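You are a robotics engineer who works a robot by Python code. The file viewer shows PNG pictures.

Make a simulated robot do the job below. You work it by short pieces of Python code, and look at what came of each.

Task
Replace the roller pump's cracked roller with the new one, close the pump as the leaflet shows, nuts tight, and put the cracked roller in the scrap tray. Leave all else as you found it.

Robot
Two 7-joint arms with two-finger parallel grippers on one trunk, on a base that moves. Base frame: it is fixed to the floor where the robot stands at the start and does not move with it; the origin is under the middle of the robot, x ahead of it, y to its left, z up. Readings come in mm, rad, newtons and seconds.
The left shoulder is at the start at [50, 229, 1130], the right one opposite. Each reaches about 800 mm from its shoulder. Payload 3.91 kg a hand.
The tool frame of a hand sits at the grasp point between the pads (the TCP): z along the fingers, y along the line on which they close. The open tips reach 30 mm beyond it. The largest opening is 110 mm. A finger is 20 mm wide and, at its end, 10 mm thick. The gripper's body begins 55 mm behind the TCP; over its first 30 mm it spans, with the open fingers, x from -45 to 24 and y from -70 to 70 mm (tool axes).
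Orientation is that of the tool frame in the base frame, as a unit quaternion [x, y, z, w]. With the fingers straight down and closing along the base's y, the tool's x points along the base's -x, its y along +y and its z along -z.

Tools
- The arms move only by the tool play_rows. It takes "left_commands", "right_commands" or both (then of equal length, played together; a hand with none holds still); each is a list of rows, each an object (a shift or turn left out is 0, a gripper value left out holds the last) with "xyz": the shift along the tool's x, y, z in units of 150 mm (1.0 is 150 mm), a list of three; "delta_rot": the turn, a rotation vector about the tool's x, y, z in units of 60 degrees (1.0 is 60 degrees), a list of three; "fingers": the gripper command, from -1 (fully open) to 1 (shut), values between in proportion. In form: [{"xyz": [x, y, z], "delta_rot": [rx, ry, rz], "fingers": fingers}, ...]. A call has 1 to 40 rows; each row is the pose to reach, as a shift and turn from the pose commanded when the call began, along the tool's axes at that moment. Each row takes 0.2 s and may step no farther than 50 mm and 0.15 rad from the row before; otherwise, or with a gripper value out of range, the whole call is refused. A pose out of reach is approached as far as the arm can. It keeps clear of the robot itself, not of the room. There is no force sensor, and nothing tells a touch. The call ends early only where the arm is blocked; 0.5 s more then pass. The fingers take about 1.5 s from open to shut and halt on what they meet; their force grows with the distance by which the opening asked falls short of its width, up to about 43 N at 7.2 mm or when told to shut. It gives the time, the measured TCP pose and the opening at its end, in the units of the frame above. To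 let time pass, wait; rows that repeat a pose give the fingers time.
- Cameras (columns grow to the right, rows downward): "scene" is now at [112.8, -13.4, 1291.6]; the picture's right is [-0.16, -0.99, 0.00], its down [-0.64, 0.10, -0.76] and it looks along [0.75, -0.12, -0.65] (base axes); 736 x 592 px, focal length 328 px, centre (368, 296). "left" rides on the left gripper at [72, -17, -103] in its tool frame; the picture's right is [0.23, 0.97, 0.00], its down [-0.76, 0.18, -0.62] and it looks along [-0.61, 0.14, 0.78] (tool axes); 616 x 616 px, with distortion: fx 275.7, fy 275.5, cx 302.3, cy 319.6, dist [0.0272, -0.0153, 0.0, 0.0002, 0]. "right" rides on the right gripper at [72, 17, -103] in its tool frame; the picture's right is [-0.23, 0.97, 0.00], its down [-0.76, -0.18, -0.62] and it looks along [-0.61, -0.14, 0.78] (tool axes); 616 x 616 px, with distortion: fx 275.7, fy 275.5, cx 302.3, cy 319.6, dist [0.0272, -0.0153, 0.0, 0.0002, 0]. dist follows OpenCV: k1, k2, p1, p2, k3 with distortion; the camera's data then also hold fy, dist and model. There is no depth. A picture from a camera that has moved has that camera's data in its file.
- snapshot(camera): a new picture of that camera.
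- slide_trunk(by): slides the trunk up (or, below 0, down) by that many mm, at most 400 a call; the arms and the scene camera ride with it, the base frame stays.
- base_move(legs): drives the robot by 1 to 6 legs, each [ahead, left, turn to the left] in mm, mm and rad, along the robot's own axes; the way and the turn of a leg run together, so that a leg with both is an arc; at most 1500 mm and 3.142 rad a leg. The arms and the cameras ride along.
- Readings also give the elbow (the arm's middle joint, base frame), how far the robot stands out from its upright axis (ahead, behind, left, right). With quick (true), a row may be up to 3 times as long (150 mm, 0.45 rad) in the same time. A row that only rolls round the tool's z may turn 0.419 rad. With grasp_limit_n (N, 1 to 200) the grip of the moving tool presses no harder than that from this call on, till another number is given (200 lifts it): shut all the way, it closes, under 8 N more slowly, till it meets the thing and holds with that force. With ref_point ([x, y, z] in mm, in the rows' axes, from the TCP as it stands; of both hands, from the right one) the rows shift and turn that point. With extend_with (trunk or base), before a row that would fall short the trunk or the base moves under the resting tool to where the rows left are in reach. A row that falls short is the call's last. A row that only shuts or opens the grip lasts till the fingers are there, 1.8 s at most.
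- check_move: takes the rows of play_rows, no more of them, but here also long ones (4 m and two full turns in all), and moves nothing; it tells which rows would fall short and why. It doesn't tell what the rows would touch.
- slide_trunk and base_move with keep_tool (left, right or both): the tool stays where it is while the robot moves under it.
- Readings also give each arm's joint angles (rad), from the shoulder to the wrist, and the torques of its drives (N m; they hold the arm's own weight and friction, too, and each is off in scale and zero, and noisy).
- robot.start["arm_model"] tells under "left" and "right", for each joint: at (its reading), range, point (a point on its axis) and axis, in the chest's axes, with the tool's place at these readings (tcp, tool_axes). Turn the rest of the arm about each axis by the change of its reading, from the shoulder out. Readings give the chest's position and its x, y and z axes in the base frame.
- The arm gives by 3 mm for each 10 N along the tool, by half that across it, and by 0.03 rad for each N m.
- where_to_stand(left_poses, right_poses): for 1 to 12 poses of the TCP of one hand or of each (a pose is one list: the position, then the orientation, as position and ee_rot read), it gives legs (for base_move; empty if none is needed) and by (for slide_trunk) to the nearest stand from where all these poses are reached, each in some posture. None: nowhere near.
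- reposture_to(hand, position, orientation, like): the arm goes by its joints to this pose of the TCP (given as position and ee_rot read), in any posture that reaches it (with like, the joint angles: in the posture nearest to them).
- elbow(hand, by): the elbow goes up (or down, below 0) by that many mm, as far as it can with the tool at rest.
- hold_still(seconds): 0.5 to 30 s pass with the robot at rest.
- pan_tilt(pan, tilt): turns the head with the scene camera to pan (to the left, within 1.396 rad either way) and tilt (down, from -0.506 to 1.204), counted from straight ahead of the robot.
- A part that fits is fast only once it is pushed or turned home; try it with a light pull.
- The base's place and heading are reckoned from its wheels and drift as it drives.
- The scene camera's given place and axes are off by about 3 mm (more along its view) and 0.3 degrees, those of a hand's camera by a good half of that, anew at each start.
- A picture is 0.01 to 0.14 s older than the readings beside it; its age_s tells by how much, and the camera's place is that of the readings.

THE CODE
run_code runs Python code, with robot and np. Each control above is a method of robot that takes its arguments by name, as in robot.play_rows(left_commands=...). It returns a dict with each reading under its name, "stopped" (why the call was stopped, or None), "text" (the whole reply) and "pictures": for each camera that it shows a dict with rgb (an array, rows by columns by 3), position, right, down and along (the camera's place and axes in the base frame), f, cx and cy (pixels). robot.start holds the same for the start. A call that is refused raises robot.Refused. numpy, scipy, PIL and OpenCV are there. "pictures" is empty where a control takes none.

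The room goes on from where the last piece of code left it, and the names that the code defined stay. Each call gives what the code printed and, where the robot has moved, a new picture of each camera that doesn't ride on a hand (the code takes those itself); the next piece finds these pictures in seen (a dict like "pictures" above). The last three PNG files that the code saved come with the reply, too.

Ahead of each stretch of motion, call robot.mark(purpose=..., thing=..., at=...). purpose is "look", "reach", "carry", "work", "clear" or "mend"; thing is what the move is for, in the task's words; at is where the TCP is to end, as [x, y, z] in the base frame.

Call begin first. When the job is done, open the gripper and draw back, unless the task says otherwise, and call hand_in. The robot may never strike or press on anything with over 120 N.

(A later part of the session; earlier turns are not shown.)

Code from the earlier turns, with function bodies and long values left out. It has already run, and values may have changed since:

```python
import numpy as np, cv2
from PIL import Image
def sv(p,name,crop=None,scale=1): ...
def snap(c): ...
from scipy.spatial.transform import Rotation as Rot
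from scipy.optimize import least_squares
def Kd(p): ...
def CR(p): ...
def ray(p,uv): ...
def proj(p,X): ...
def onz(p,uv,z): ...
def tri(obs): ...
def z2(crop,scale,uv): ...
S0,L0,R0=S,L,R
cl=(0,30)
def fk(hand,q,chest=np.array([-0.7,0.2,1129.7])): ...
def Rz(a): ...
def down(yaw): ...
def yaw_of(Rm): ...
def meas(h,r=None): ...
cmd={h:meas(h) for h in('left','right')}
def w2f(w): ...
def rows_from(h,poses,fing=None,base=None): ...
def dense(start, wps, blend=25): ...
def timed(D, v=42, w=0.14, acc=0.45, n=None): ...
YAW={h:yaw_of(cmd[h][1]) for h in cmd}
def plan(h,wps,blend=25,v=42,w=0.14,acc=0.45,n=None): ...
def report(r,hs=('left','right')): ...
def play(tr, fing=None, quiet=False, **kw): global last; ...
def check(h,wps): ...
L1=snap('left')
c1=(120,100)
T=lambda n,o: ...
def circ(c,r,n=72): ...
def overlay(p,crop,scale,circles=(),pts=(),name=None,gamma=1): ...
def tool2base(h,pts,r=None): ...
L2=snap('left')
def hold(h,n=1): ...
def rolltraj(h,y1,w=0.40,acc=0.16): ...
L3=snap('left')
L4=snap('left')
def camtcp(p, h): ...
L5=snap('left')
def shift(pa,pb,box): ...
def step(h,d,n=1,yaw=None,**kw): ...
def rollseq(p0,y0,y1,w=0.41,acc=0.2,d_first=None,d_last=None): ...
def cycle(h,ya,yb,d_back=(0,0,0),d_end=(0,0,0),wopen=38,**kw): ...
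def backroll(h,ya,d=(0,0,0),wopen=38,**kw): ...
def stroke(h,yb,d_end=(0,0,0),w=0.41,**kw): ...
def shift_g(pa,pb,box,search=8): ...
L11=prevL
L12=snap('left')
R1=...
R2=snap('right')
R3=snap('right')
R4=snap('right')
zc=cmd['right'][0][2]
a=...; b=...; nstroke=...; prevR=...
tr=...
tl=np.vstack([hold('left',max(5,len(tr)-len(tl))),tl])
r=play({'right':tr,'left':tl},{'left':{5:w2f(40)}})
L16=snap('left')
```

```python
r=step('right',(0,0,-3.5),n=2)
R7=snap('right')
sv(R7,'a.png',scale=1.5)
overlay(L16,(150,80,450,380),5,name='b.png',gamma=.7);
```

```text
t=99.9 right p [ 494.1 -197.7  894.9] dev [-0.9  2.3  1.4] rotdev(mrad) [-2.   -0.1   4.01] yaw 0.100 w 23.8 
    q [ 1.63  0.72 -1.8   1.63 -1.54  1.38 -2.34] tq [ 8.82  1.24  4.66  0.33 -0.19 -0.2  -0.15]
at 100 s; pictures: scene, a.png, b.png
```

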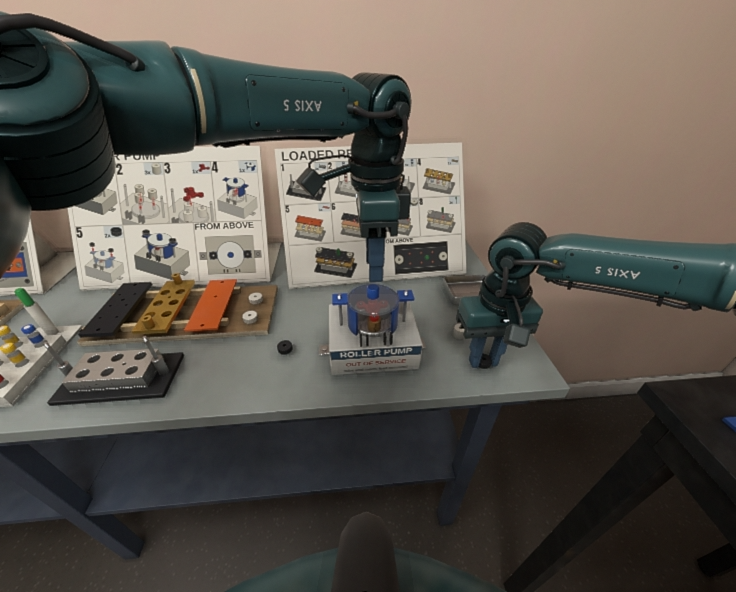

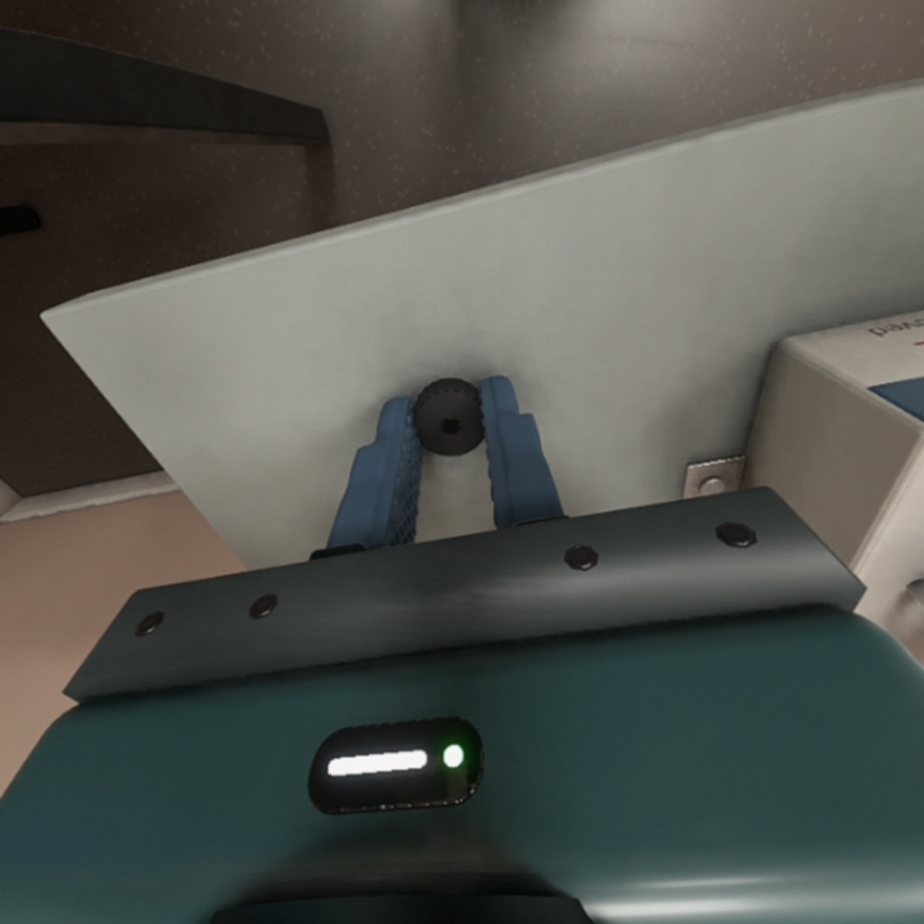

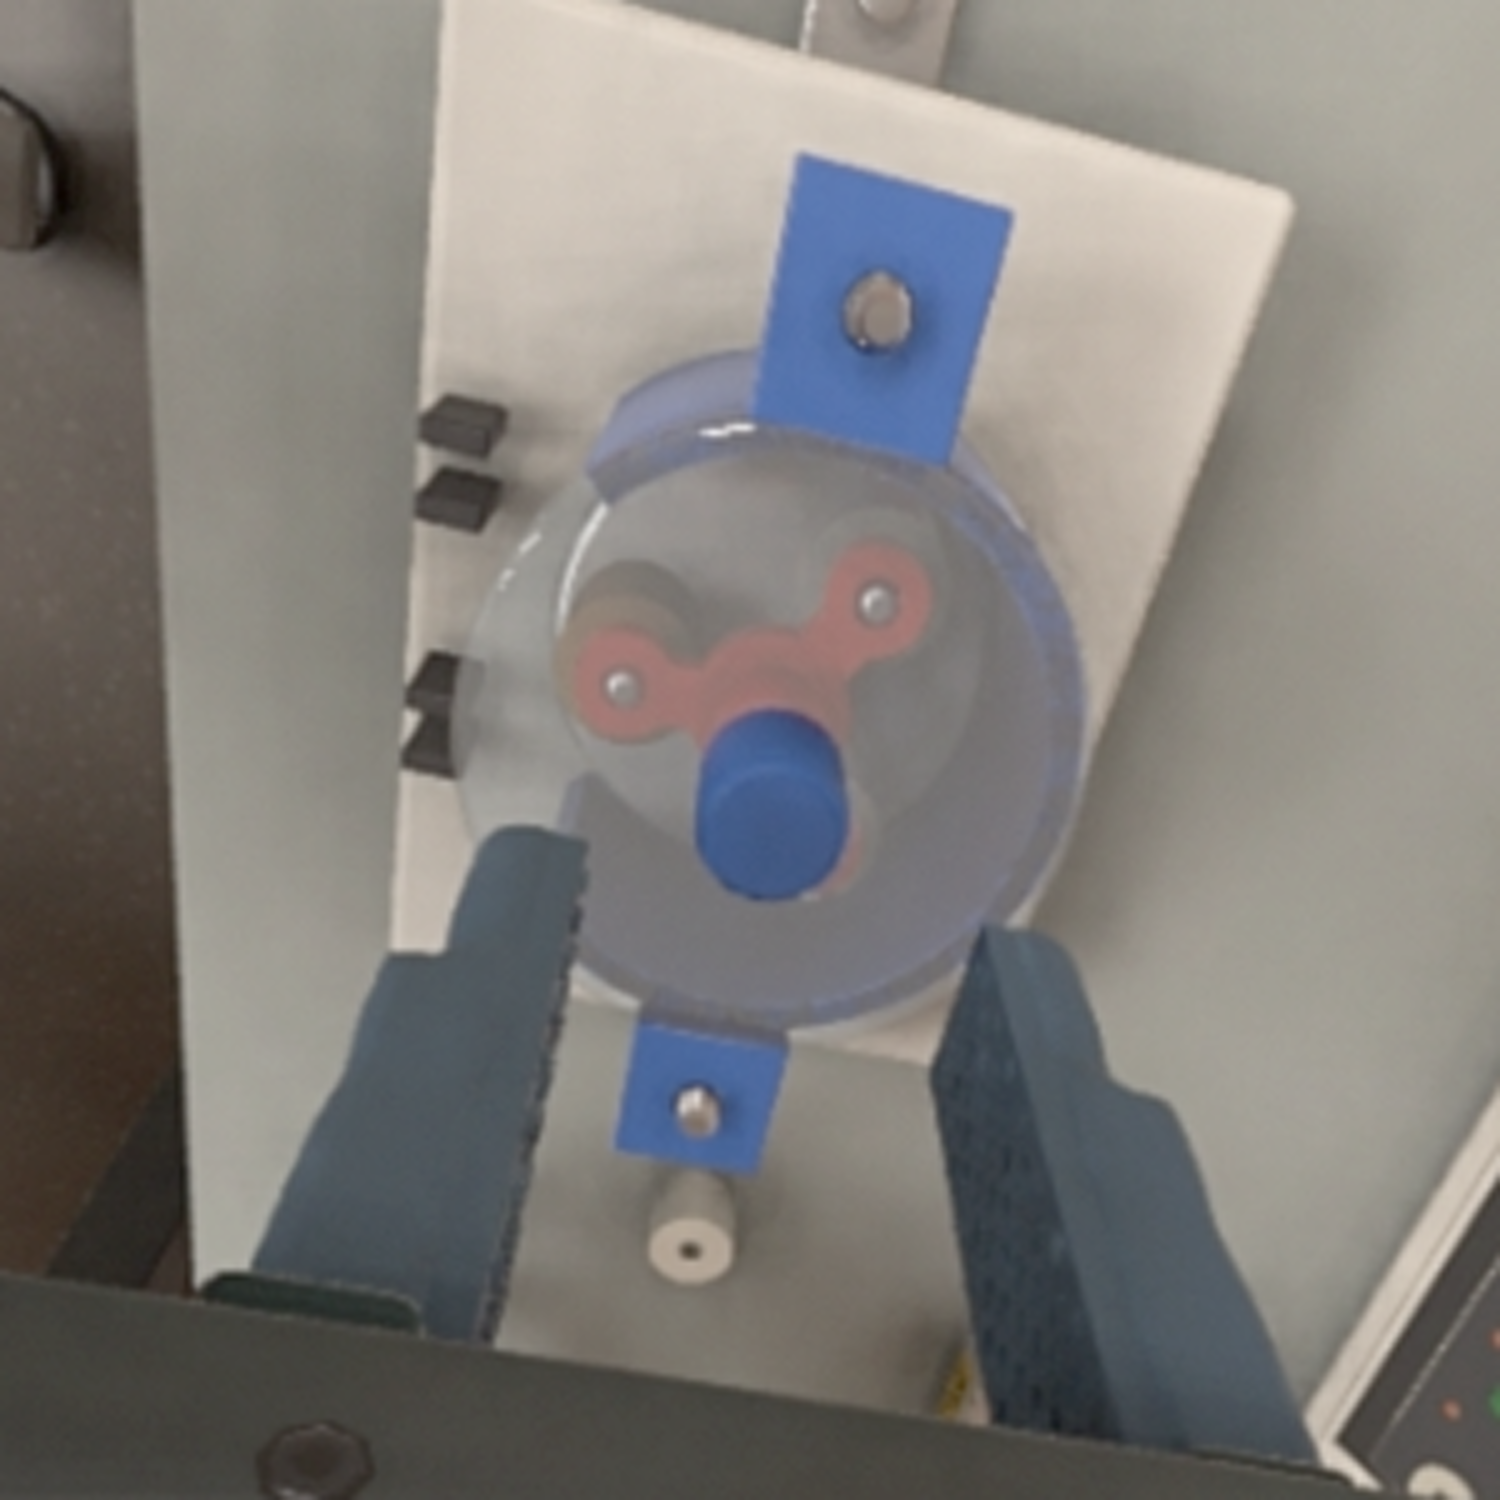

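```python
nutR_table=dict(cmd=cmd['right'][0].copy(),meas=np.array(r['right_position']),yaw=YAW['right'],pic=R7)
PIC={'L0':L0,'L1':L1,'L2':L2,'L3':L3,'L4':L4,'L5':L5,'L11':L11,'L16':L16,'R0':R0,'R1':R1,'R2':R2,'R7':R7}
Z={'L0':(cl,5),'L1':(c1,5),'L2':((180,180),6),'L3':((230,210),6),'L4':((230,210),6),'L16':((150,80),5),'R1':((200,190),7),'R2':((200,190),7),'R0':((300,190),4)}
OBS=[]
def ob(n,k,uv,zz=None,s=0.4): OBS.append((n,k,np.array(z2(*(zz or Z[k]),uv)),s))
for k,uv in [('L0',(92,405)),('L1',(520,640)),('L2',(193,480)),('L16',(622,688)),('R1',(1022,614))]: ob('pinF',k,uv)
for k,uv in [('L1',(747,771)),('L2',(517,645)),('L4',(83,171)),('L16',(876,603))]: ob('pinL',k,uv)
for k,uv in [('R1',(710,550)),('R2',(865,740))]: ob('pinR',k,uv)
for k,uv in [('L0',(315,625)),('L1',(915,715)),('L2',(744,615)),('L3',(440,434)),('L4',(440,434))]: ob('nutL',k,uv,s=.3)
for k,uv in [('L1',(253,1030)),('R1',(706,386)),('R2',(704,648))]: ob('nutR',k,uv,s=.3)
for k,uv in [('L0',(437,538)),('L1',(957,545)),('L2',(797,368)),('L16',(798,153))]: ob('earLF',k,uv,s=.7)
for k,uv in [('L0',(463,697)),('L1',(1029,705)),('L2',(907,576)),('L16',(1014,212))]: ob('earLB',k,uv,s=.7)
for k,uv in [('L16',(615,1148)),('L1',(178,945)),('R1',(787,168)),('R2',(708,355))]: ob('earRF',k,uv,s=.7)
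for k,uv in [('L16',(757,1175)),('R1',(550,243)),('R2',(500,543))]: ob('earRB',k,uv,s=.7)
ob('boltL','L0',(288,328),((140,115),12)); ob('boltL','L1',(352,348),((305,145),12)); ob('boltL','L5',(298,302),((290,140),12)); ob('boltL','L2',(948,52)); ob('boltL','L11',(519,270),((0,0),1.6),.7)
ob('boltR','R0',(348,358),s=.6); ob('boltR','R1',(465,250),((0,0),1.6),.7); ob('boltR','R7',(712,484),((0,0),1.5),.8)
for k,uv in [('L1',(112,976)),('L16',(690,1250)),('R0',(163,466))]: ob('roller',k,uv)
ob('roller','R1',(370,69),((0,0),1.6),.6)
ob('knob','R1',(865,858)); ob('knob','L16',(626,462),((200,170),6),.6)
ob('wnutF','L0',(416,343),((0,0),1.5),.6); ob('wnutF','L1',(829,298),((0,0),1.6),.6); ob('wnutF','L11',(914,55),((0,0),1.6),.6)
PIC['L12']=L12; ob('wnutF','L12',(866,263),((0,0),1.6),.7)
ob('wnutB','L0',(411,404),((0,0),1.5),.6); ob('wnutB','L1',(832,391),((0,0),1.6),.6)
OFF={'L':np.array([72,-17,-103.]),'R':np.array([72,17,-103.])}
def nomR(sg):
    az=np.arctan2(17,72); 
    al=np.array([-0.623*np.cos(az),sg*0.623*np.sin(az),0.782]); al/=np.linalg.norm(al)
    ri=np.array([sg*np.sin(az),np.cos(az),0]); return np.array([ri,np.cross(al,ri),al]).T
RN={'L':nomR(1),'R':nomR(-1)}
print(RN['L'].T,RN['R'].T)
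def toolpose(p,c):
    Rt=CR(p)@RN[c].T; return np.array(p['position'])-Rt@OFF[c],Rt
def mkcam(p,c,pt,Rt,m):
    Rc=Rt@Rot.from_rotvec(m[3:]).as_matrix()@RN[c]
    q=dict(p); q.update(position=pt+Rt@(OFF[c]+m[:3]),right=Rc[:,0],down=Rc[:,1],along=Rc[:,2]); return q
# finger tip corners (pixels, opening, side, x side)
FING=[('L',z2((180,180),6,(455,391)),52.2,-1,1),('L',z2((180,180),6,(1068,523)),52.2,1,1),('L',z2((180,180),6,(997,695)),52.2,1,-1),
      ('R',z2((200,190),7,(352,553)),49.6,-1,1),('R',z2((200,190),7,(427,757)),49.6,-1,-1),('R',z2((200,190),7,(1017,405)),49.6,1,1)]
def BA(verbose=True):
    global MOUNT,PTS,CAM
    keys=sorted({o[1] for o in OBS}); names=sorted({o[0] for o in OBS})
    TP={k:toolpose(PIC[k],k[0]) for k in keys}
    X0=[tri([(PIC[o[1]],o[2]) for o in OBS if o[0]==n])[0] for n in names]
    def unpack(x):
        m={'L':x[:6]*[1,1,1,1e-3,1e-3,1e-3],'R':x[6:12]*[1,1,1,1e-3,1e-3,1e-3]}
        d=x[15:15+6*len(keys)].reshape(-1,6); P=x[15+6*len(keys):].reshape(-1,3)
        cams={k:mkcam(PIC[k],k[0],TP[k][0]+d[i,:3],Rot.from_rotvec(d[i,3:]*1e-3).as_matrix()@TP[k][1],m[k[0]]) for i,k in enumerate(keys)}
        return m,d,dict(zip(names,P)),cams
    def res(x):
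        m,d,P,cams=unpack(x); out=[x[:12]/np.tile([1.5,1.5,1.5,3,3,3],2),(d/[.6,.6,.6,2,2,2]).ravel(),x[12:15]/[1,1.5,.7]]
        for n,k,uv,s in OBS: out.append((proj(cams[k],P[n])-uv)/s)
        for c,uv,w,sy,sx in FING:
            cam=mkcam(PIC[c+'0'],c,np.zeros(3),np.eye(3),m[c]); out.append((proj(cam,[sx*(10+x[12]),sy*(w/2+x[13]),30+x[14]])-uv)/.5)
        return np.concatenate(out)
    s=least_squares(res,np.r_[np.zeros(15+6*len(keys)),np.ravel(X0)],loss='soft_l1',f_scale=2)
    MOUNT,d,PTS,CAM=unpack(s.x)
    if verbose:
        print('cost',s.cost,'mount',s.x[:6],s.x[6:12],'finger',s.x[12:15])
        for n in names: print(n,PTS[n],[(k,tuple((proj(CAM[k],PTS[n])-uv).round(1))) for nn,k,uv,_ in OBS if nn==n and np.abs(proj(CAM[k],PTS[n])-uv).max()>.7])
        for i,k in enumerate(keys): print(k,d[i])
BA()
def fix(p,c): return mkcam(p,c,*toolpose(p,c),MOUNT[c])
def incam(c): return mkcam(PIC[c+'0'],c,np.zeros(3),np.eye(3),MOUNT[c])
```

```text
[[ 0.23  0.97  0.  ]
 [-0.76  0.18 -0.62]
 [-0.61  0.14  0.78]] [[-0.23  0.97  0.  ]
 [-0.76 -0.18 -0.62]
 [-0.61 -0.14  0.78]]
cost 23.135922965227046 mount [-1.68 -0.33  1.14 -2.97 -0.65  4.59] [-0.16  0.79 -0.07 -2.07  0.36 -0.05] finger [-0.51  0.9  -0.22]
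boltL [527.86  78.79 865.65] [('L11', (np.float64(0.1), np.float64(0.8)))]
boltR [543.77 -94.6  862.98] []
earLB [541.33  58.25 977.09] []
earLF [518.52  56.07 974.19] [('L0', (np.float64(-1.3), np.float64(0.8))), ('L2', (np.float64(0.2), np.float64(-1.1)))]
earRB [554.04 -73.06 975.99] []
earRF [530.81 -75.01 975.98] []
knob [535.99  -8.38 994.14] []
nutL [530.86  45.59 992.03] []
nutR [541.2  -62.33 991.33] []
pinF [513.94 -10.39 953.93] []
pinL [544.94  12.04 954.77] []
pinR [548.75 -27.12 954.51] []
roller [ 567.52 -173.91  878.25] []
wnutB [652.45 233.49 890.08] []
wnutF [592.48 228.01 888.68] []
L0 [ 0.01 -0.09  0.02 -0.19 -0.19 -0.51]
L1 [-0.21  0.14  0.61  0.37  0.13  0.31]
L11 [ 0.94 -0.88  0.12 -1.22 -1.27 -0.75]
L12 [-0.45 -0.25 -0.36 -0.33  0.31  0.18]
L16 [-0.15 -0.03 -0.29  0.49  0.15 -0.6 ]
L2 [ 0.01  0.65 -0.04  0.64 -0.21  0.19]
L3 [-0.28 -0.47 -0.05 -0.11  0.07 -0.01]
L4 [-0.66  0.69 -0.12  0.46  0.74 -0.4 ]
L5 [-0.07  0.36 -0.05  0.56  0.11  0.01]
R0 [ 0.04  0.14  0.07  0.54 -0.27  0.19]
R1 [ 0.05 -0.66 -0.21 -0.46  0.13  0.06]
R2 [ 1.08  0.46  0.44  0.06 -0.34  0.03]
R7 [ 0.03 -0.14 -0.07 -0.13  0.03 -0.11]
at 100 s; pictures: none, as the robot has not moved
```

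```python
def truetcp(cam,c):
    m=MOUNT[c]; Rt=CR(cam)@RN[c].T@Rot.from_rotvec(m[3:]).as_matrix().T
    return cam['position']-Rt@(OFF[c]+m[:3]),Rt
pt,_=truetcp(CAM['L16'],'L'); print(pt,cmd['left'][0])
robot.mark(purpose='clear',thing='right nut',at=[505,-195,1010])
r=step('right',(0,0,0.8),n=1,fing={'right':{0:w2f(40)}},quiet=True)
R8=snap('right')
robot.mark(purpose='reach',thing='cover',at=[536,-8.4,1011])
tr=plan('right',[((495,-200,930),0.1),((505,-195,1010),0.1)],blend=15,v=[20,35])
tl=plan('left',[((535.8,-7.9,1011.3),4.8)],v=18)
r=play({'left':tl,'right':tr})
L17=snap('left'); R9=snap('right')
overlay(fix(L17,'L'),(200,120,420,370),6,[(PTS['knob'],9),(PTS['knob']-[0,0,16],9)],name='a.png',gamma=.7)
print(proj(incam('L'),[0,0,1011.3-994.1]))
```

```text
[ 535.94   -8.95 1055.65] [ 535.   -8. 1055.]
t=102.2 left p [ 536.4   -9.3 1011.7] dev [ 0.6 -1.4  0.4] rotdev(mrad) [-1.47  1.35 -4.15] yaw 4.800 w 40.5 
    q [ 1.99 -0.   -2.08  1.06 -0.95  1.39  2.54] tq [18.87  1.55  4.23 -3.59 -0.07 -0.02  0.06]
t=102.2 right p [ 504.2 -194.3 1010. ] dev [-0.8  0.7  0. ] rotdev(mrad) [0.   0.   4.01] yaw 0.100 w 39.6 
    q [ 1.83  0.68 -1.72  1.56 -1.37  1.59 -2.38] tq [10.59 -0.51  5.46 -0.85 -0.04  0.11  0.01]
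[303.73 284.25]
at 102 s; pictures: scene, a.png
```

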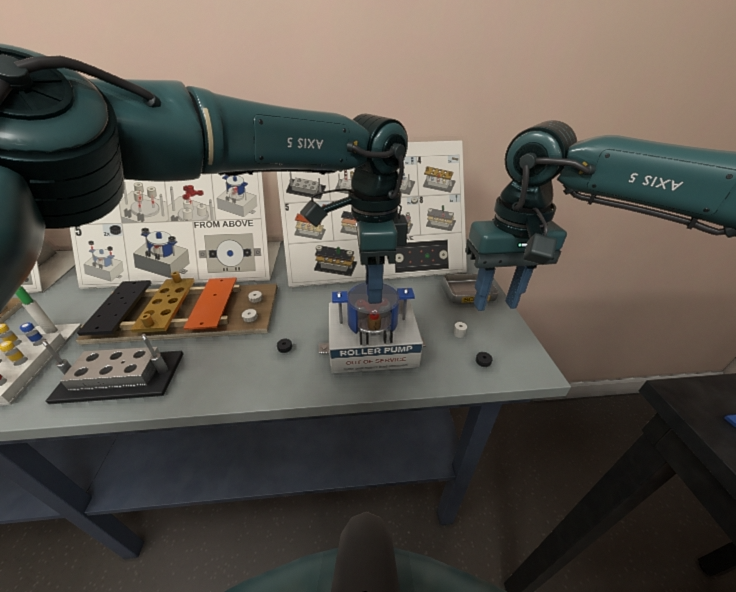

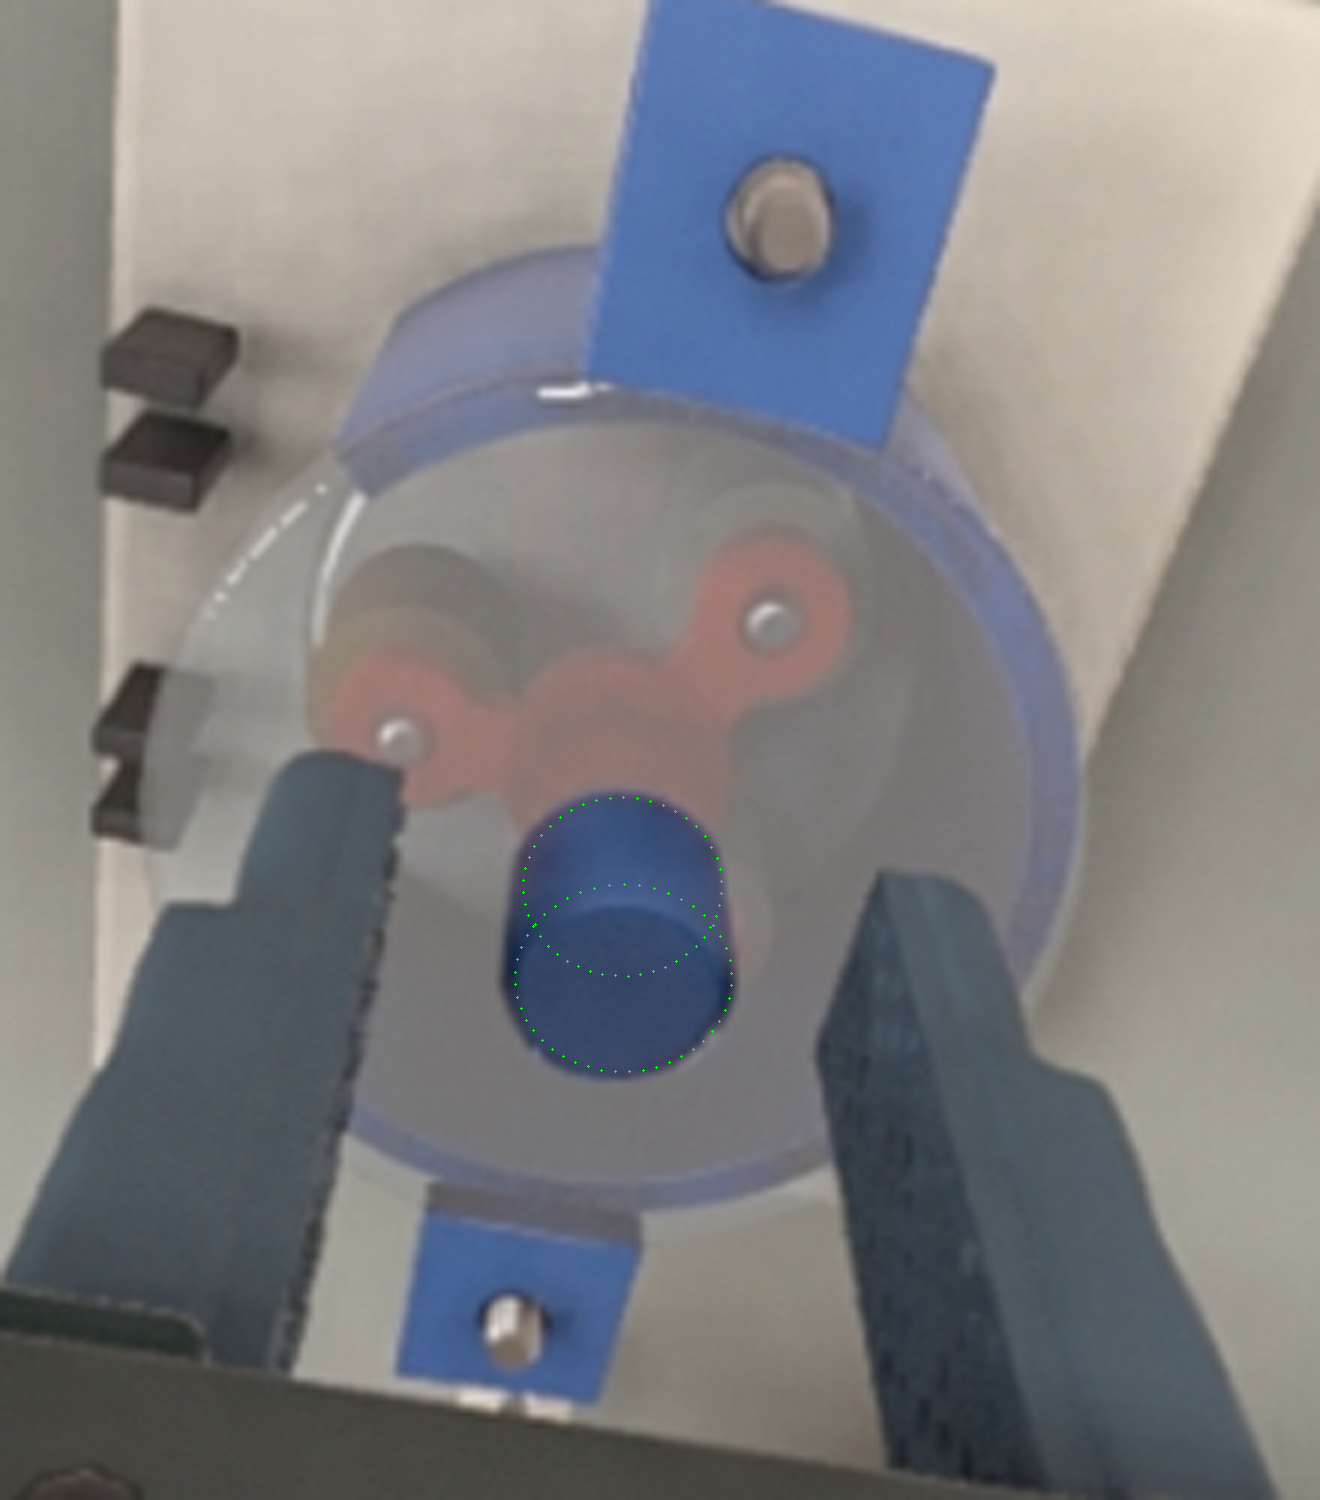

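```python
robot.mark(purpose='carry',thing='cover',at=[475,228,952])
r=play({'left':hold('left')},{'left':{0:1.0}})
L18=snap('left'); cover_cmd=cmd['left'][0].copy(); cover_meas=np.array(r['left_position'])
t=plan('left',[(cover_cmd+[0,0,16],4.8)],v=8)
r=play({'left':t})
L19=snap('left')
a=overlay(L18,(210,100,400,370),4.5,gamma=.7); b=overlay(L19,(210,100,400,370),4.5,gamma=.7)
Image.fromarray(np.hstack([a,b])).save('a.png')
print(shift_g(L18,L19,(355,122,375,142)),shift_g(L18,L19,(262,338,278,352)))
```

```text
t=103.0 left p [ 536.3   -9.3 1011.6] dev [ 0.5 -1.4  0.3] rotdev(mrad) [-1.47  1.35 -4.15] yaw 4.800 w 18.5 
    q [ 1.99 -0.   -2.08  1.06 -0.95  1.39  2.54] tq [19.35  2.18  4.09 -3.34 -0.12 -0.06  0.09]
t=104.1 left p [ 536.9   -7.3 1027.1] dev [ 1.1  0.6 -0.2] rotdev(mrad) [-1.47  1.35 -4.15] yaw 4.800 w 18.5 
    q [ 2.01  0.   -2.06  1.04 -0.94  1.42  2.53] tq [19.03  1.78  4.33 -3.64 -0.1  -0.05  0.08]
(array([-0.02, -0.08], dtype=float32), 0.998) (array([-0.15, -0.28], dtype=float32), 0.993)
at 104 s; pictures: scene, a.png
```

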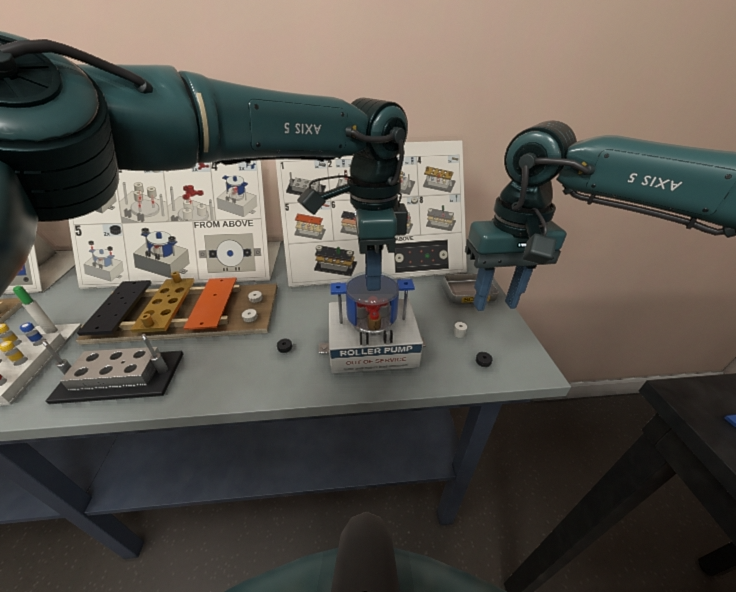

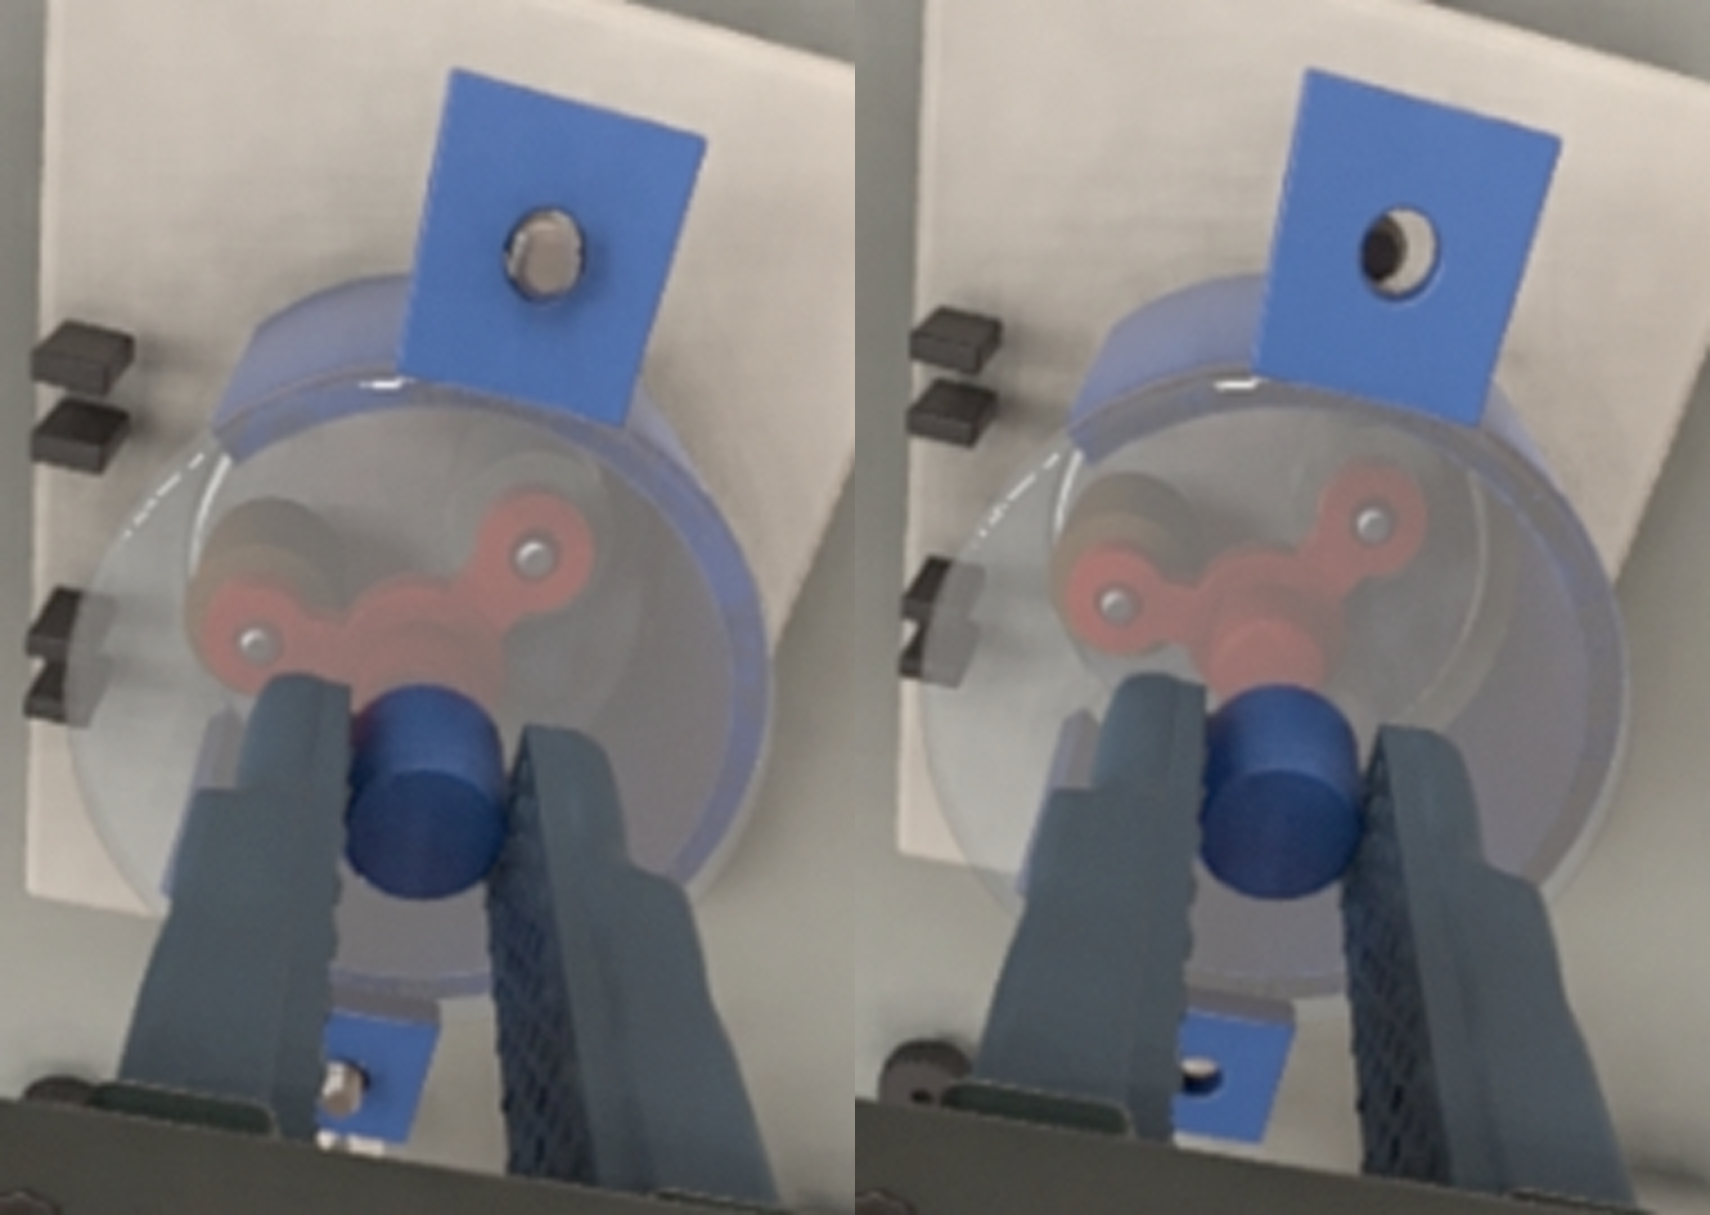

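```python
t=plan('left',[(cover_cmd+[0,0,92],4.8),((475,228,1090),4.8),((475,228,990),4.8),((475,228,955),4.8)],blend=[14,45,5],v=[28,42,42,16])
r=play({'left':t})
L20=snap('left'); S6=snap('scene')
print(shift_g(L18,L20,(355,122,375,142)))
sv(L20,'a.png',scale=1.5); overlay(S6,(310,270,440,380),9,name='b.png',gamma=.8);
```

```text
t=107.5 left p [476.3 227.9 954.5] dev [ 1.3 -0.1 -0.5] rotdev(mrad) [-1.47  1.35 -4.15] yaw 4.800 w 18.5 
    q [ 2.08  0.73 -2.22  1.73 -1.23  1.24  2.48] tq [16.22 -0.85  5.7  -1.95 -0.07 -0.04  0.08]
(array([0.27, 0.1 ], dtype=float32), 0.981)
at 108 s; pictures: scene, a.png, b.png
```

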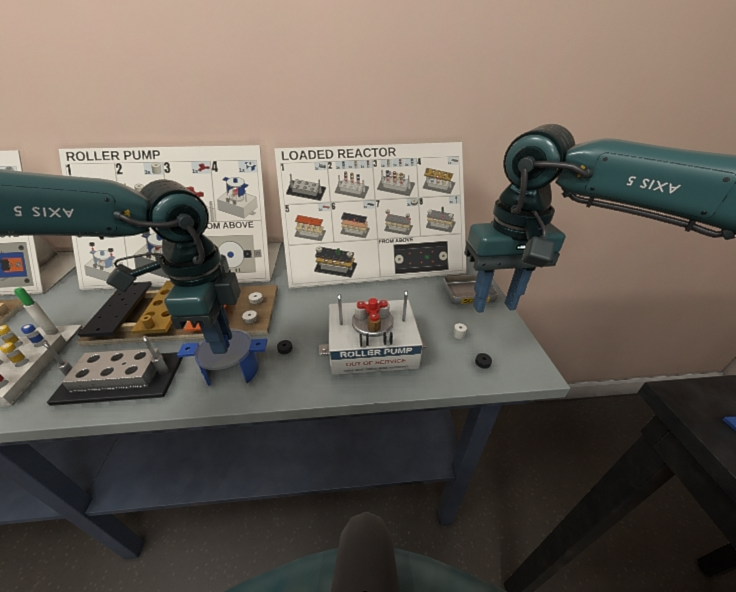

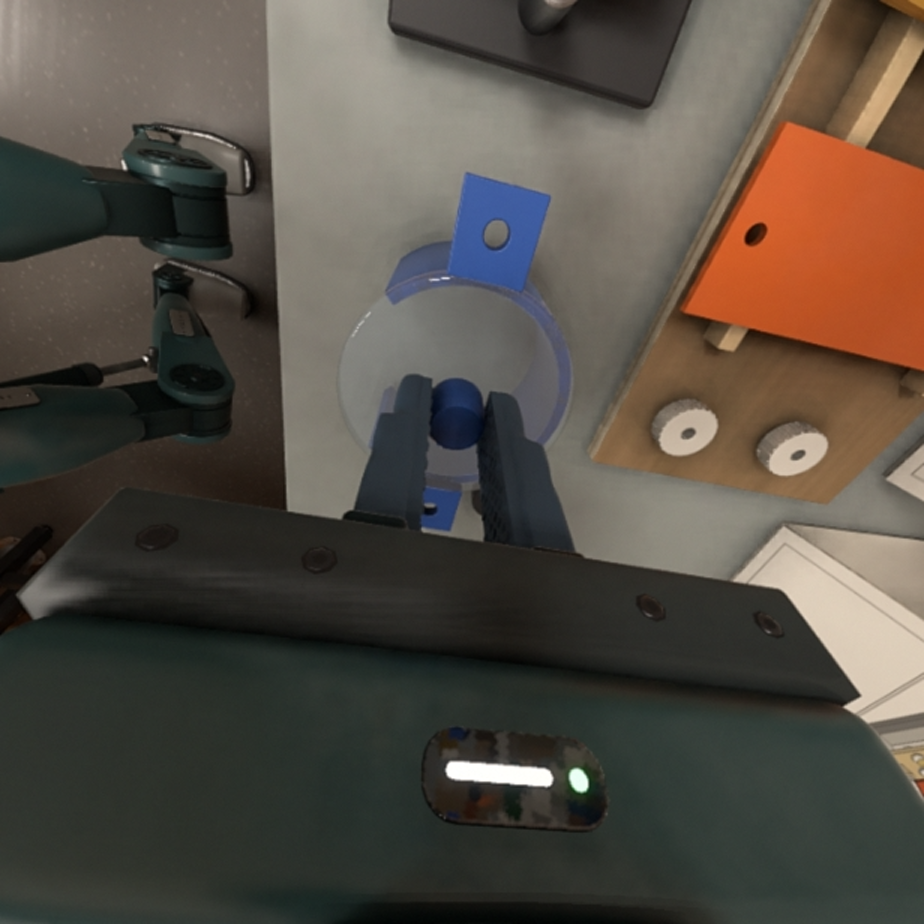

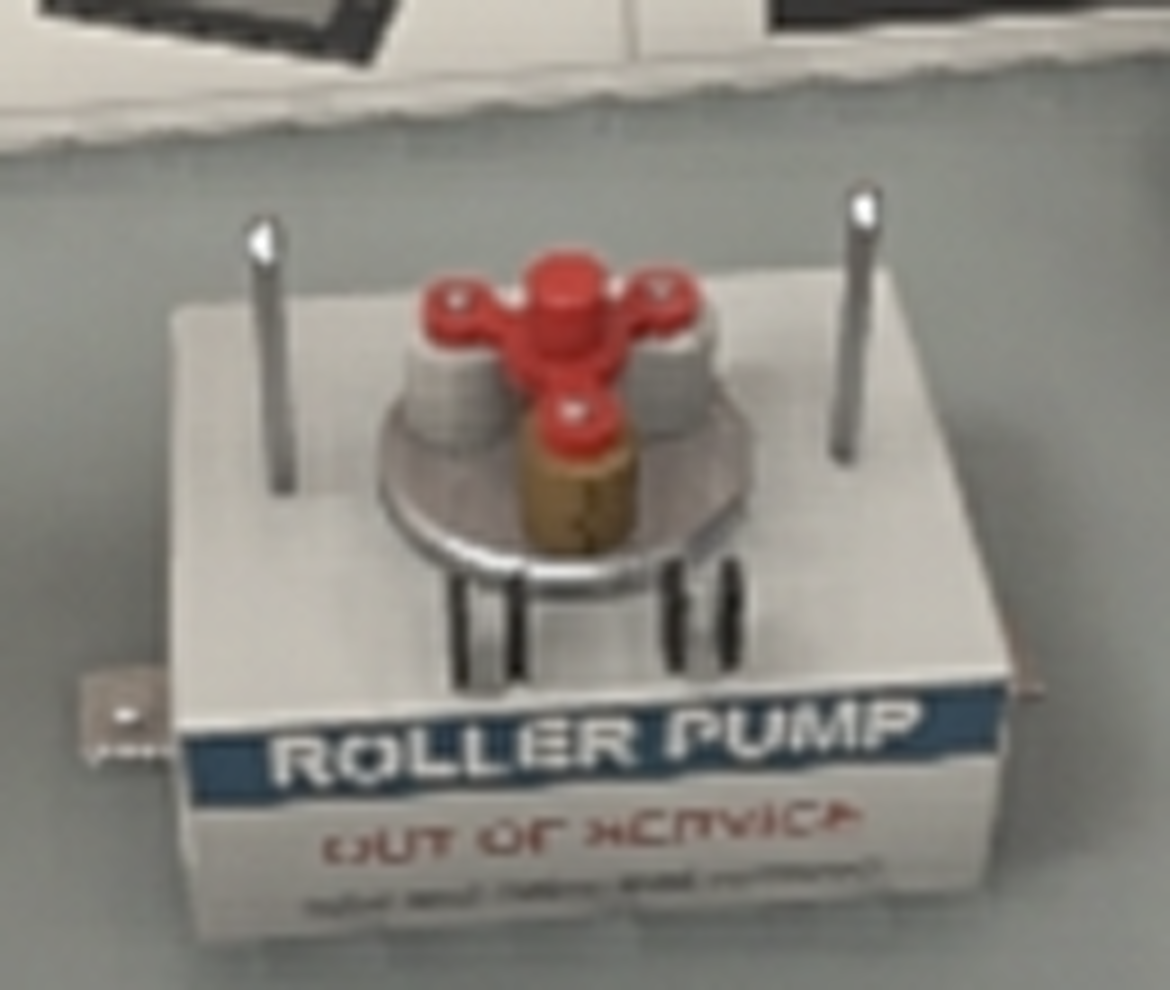

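```python
r=step('left',(0,0,-4.5),n=2)
L21=snap('left')
print(shift_g(L20,L21,(385,290,410,315)),shift_g(L20,L21,(355,122,375,142)))
X=onz(fix(L20,'L'),(397,305),868); print(proj(L20,X+[0,0,1])-proj(L20,X))
```

```text
t=108.1 left p [476.8 226.1 951.1] dev [ 1.8 -1.9  0.6] rotdev(mrad) [-1.47  1.35 -4.15] yaw 4.800 w 18.5 
    q [ 2.07  0.72 -2.23  1.73 -1.24  1.23  2.48] tq [15.48 -1.67  5.27 -1.74 -0.14 -0.11  0.09]
(array([1.16, 2.78], dtype=float32), 0.936) (array([-0.05, -0.01], dtype=float32), 0.999)
[0.31 0.69]
at 108 s; pictures: scene
```

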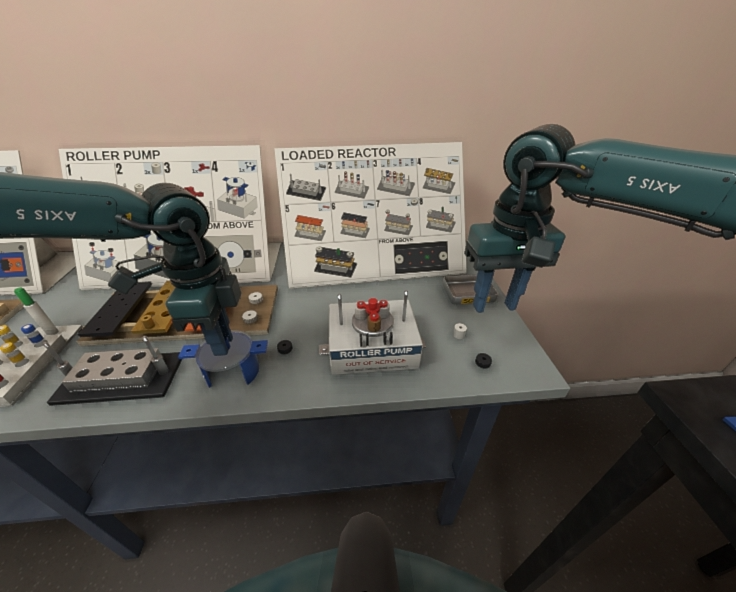

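```python
cover_table=dict(cmd=cmd['left'][0].copy(),meas=np.array(r['left_position']),pic=L21)
robot.mark(purpose='clear',thing='cover',at=[475,228,1000])
r=play({'left':hold('left')},{'left':{0:w2f(36)}},quiet=True)
L22=snap('left')
print(shift_g(L21,L22,(355,122,375,142)),shift_g(L21,L22,(385,293,410,318)))
robot.mark(purpose='reach',thing='red spider',at=[536,-8.4,1022])
t=plan('left',[((475,228,1040),4.8),((535.6,-7.9,1055),4.8),((535.6,-7.9,1022),4.8)],blend=[40,25],v=[30,42,25])
r=play({'left':t})
L23=snap('left')
overlay(fix(L23,'L'),(220,130,400,340),7,[((535.9,-8.5,968),8),((535.9,-8.5,955),8)],pts=[PTS['pinF'],PTS['pinL'],PTS['pinR']],name='a.png',gamma=.8);
```

```text
(array([2.11, 0.97], dtype=float32), 0.995) (array([1.5 , 0.72], dtype=float32), 0.932)
t=111.7 left p [ 536.7   -8.9 1022.1] dev [ 1.1 -1.   0.1] rotdev(mrad) [ 1.35  1.47 -4.15] yaw 4.800 w 35.8 
    q [ 1.97  0.02 -2.    1.05 -1.02  1.44  2.57] tq [19.12  1.73  4.33 -3.31 -0.12 -0.08  0.06]
at 112 s; pictures: scene, a.png
```

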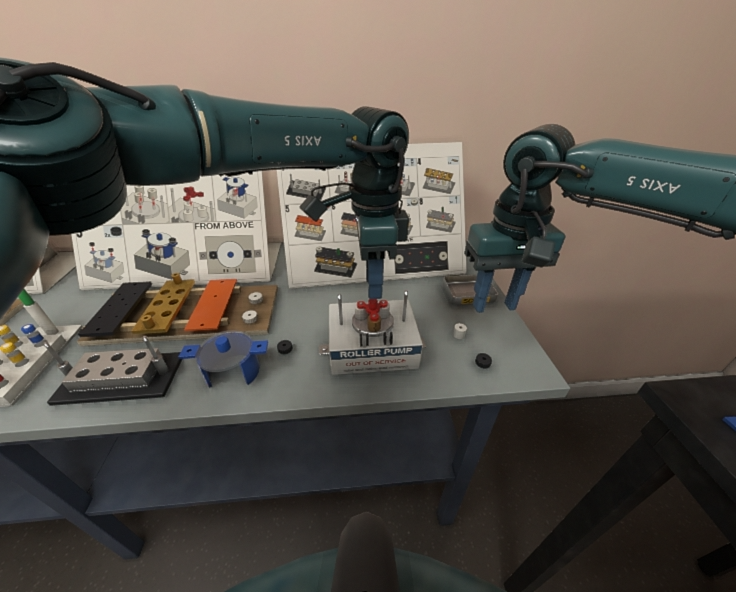

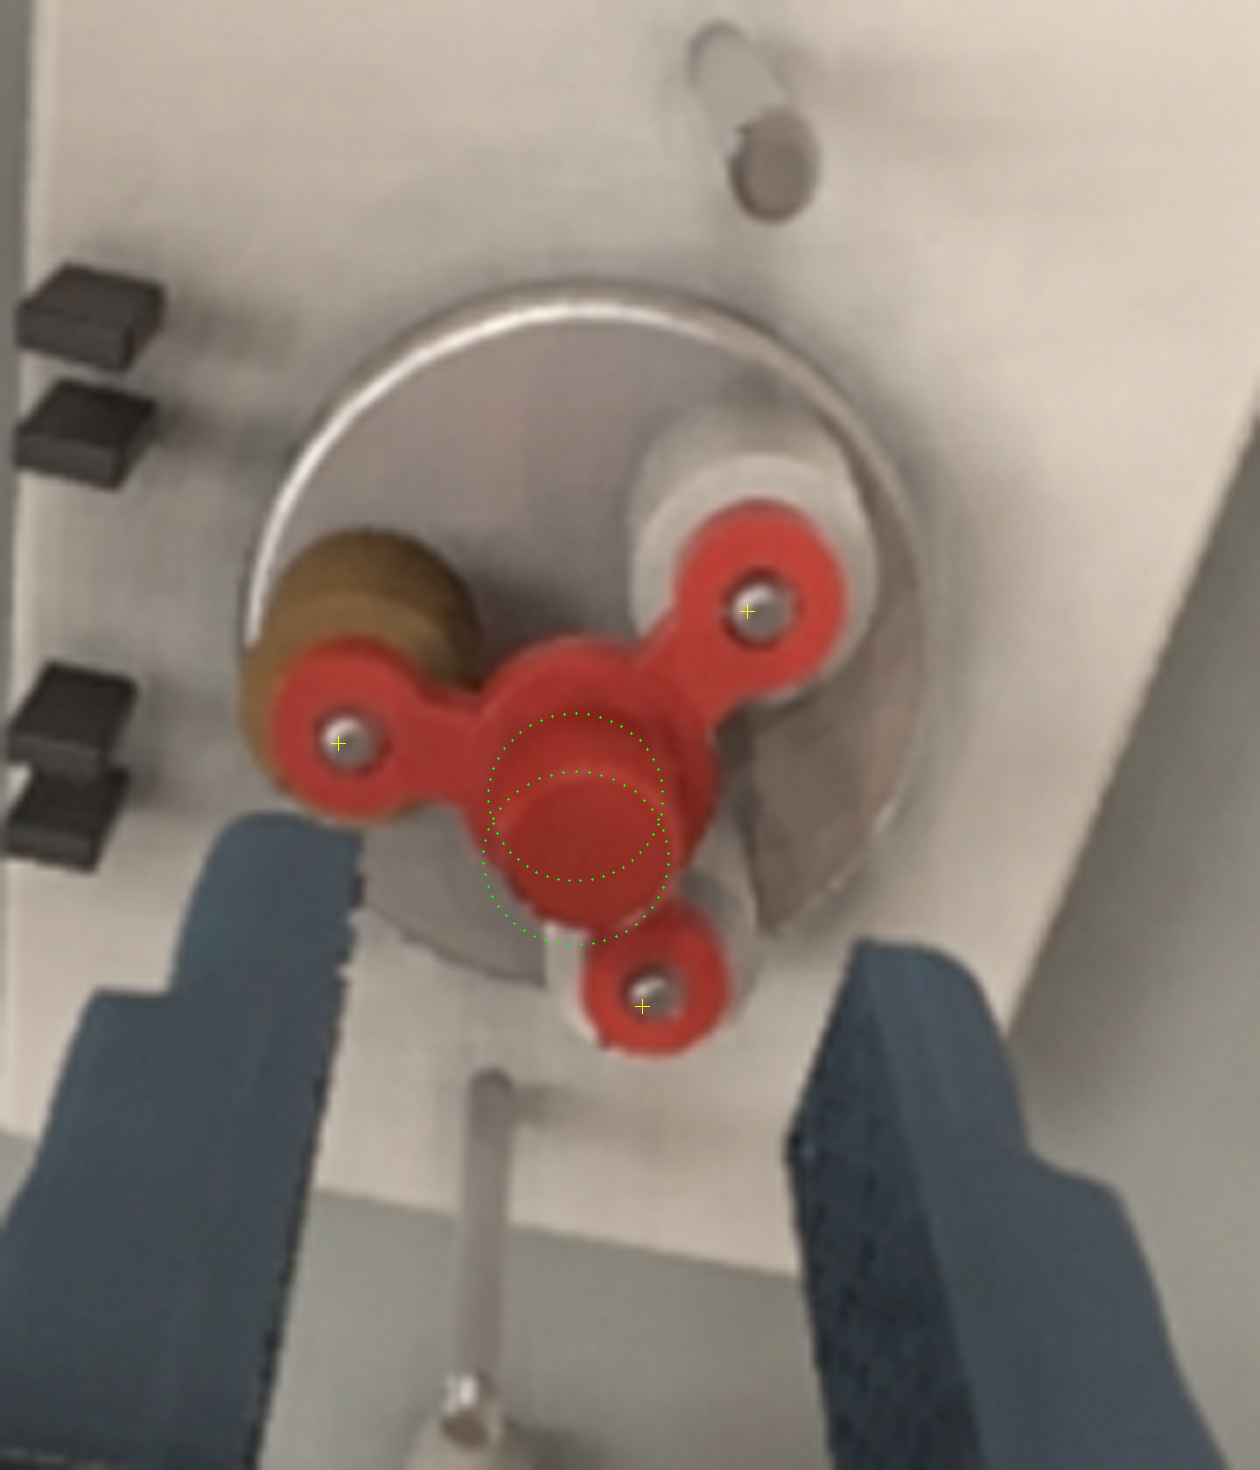

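```python
robot.mark(purpose='reach',thing='red spider',at=[536,-8.4,987])
t=plan('left',[((535.7,-7.9,986.8),4.8)],v=16)
r=play({'left':t})
L24=snap('left')
im=overlay(L24,(220,130,400,340),7,gamma=.8)
ic=incam('L'); ic['rgb']=L24['rgb']
zt=r['left_position'][2]
overlay(ic,(220,130,400,340),7,[((0,0,zt-966),8),((0,0,zt-952),12)],pts=[(0,0,zt-966)],name='a.png',gamma=.8);
```

```text
t=112.7 left p [535.7  -9.4 986.9] dev [ 0.  -1.5  0.1] rotdev(mrad) [ 1.35  1.47 -4.15] yaw 4.800 w 35.8 
    q [ 1.93  0.01 -2.05  1.08 -1.02  1.36  2.58] tq [18.85  1.77  4.29 -2.79 -0.14 -0.06  0.11]
at 113 s; pictures: scene, a.png
```

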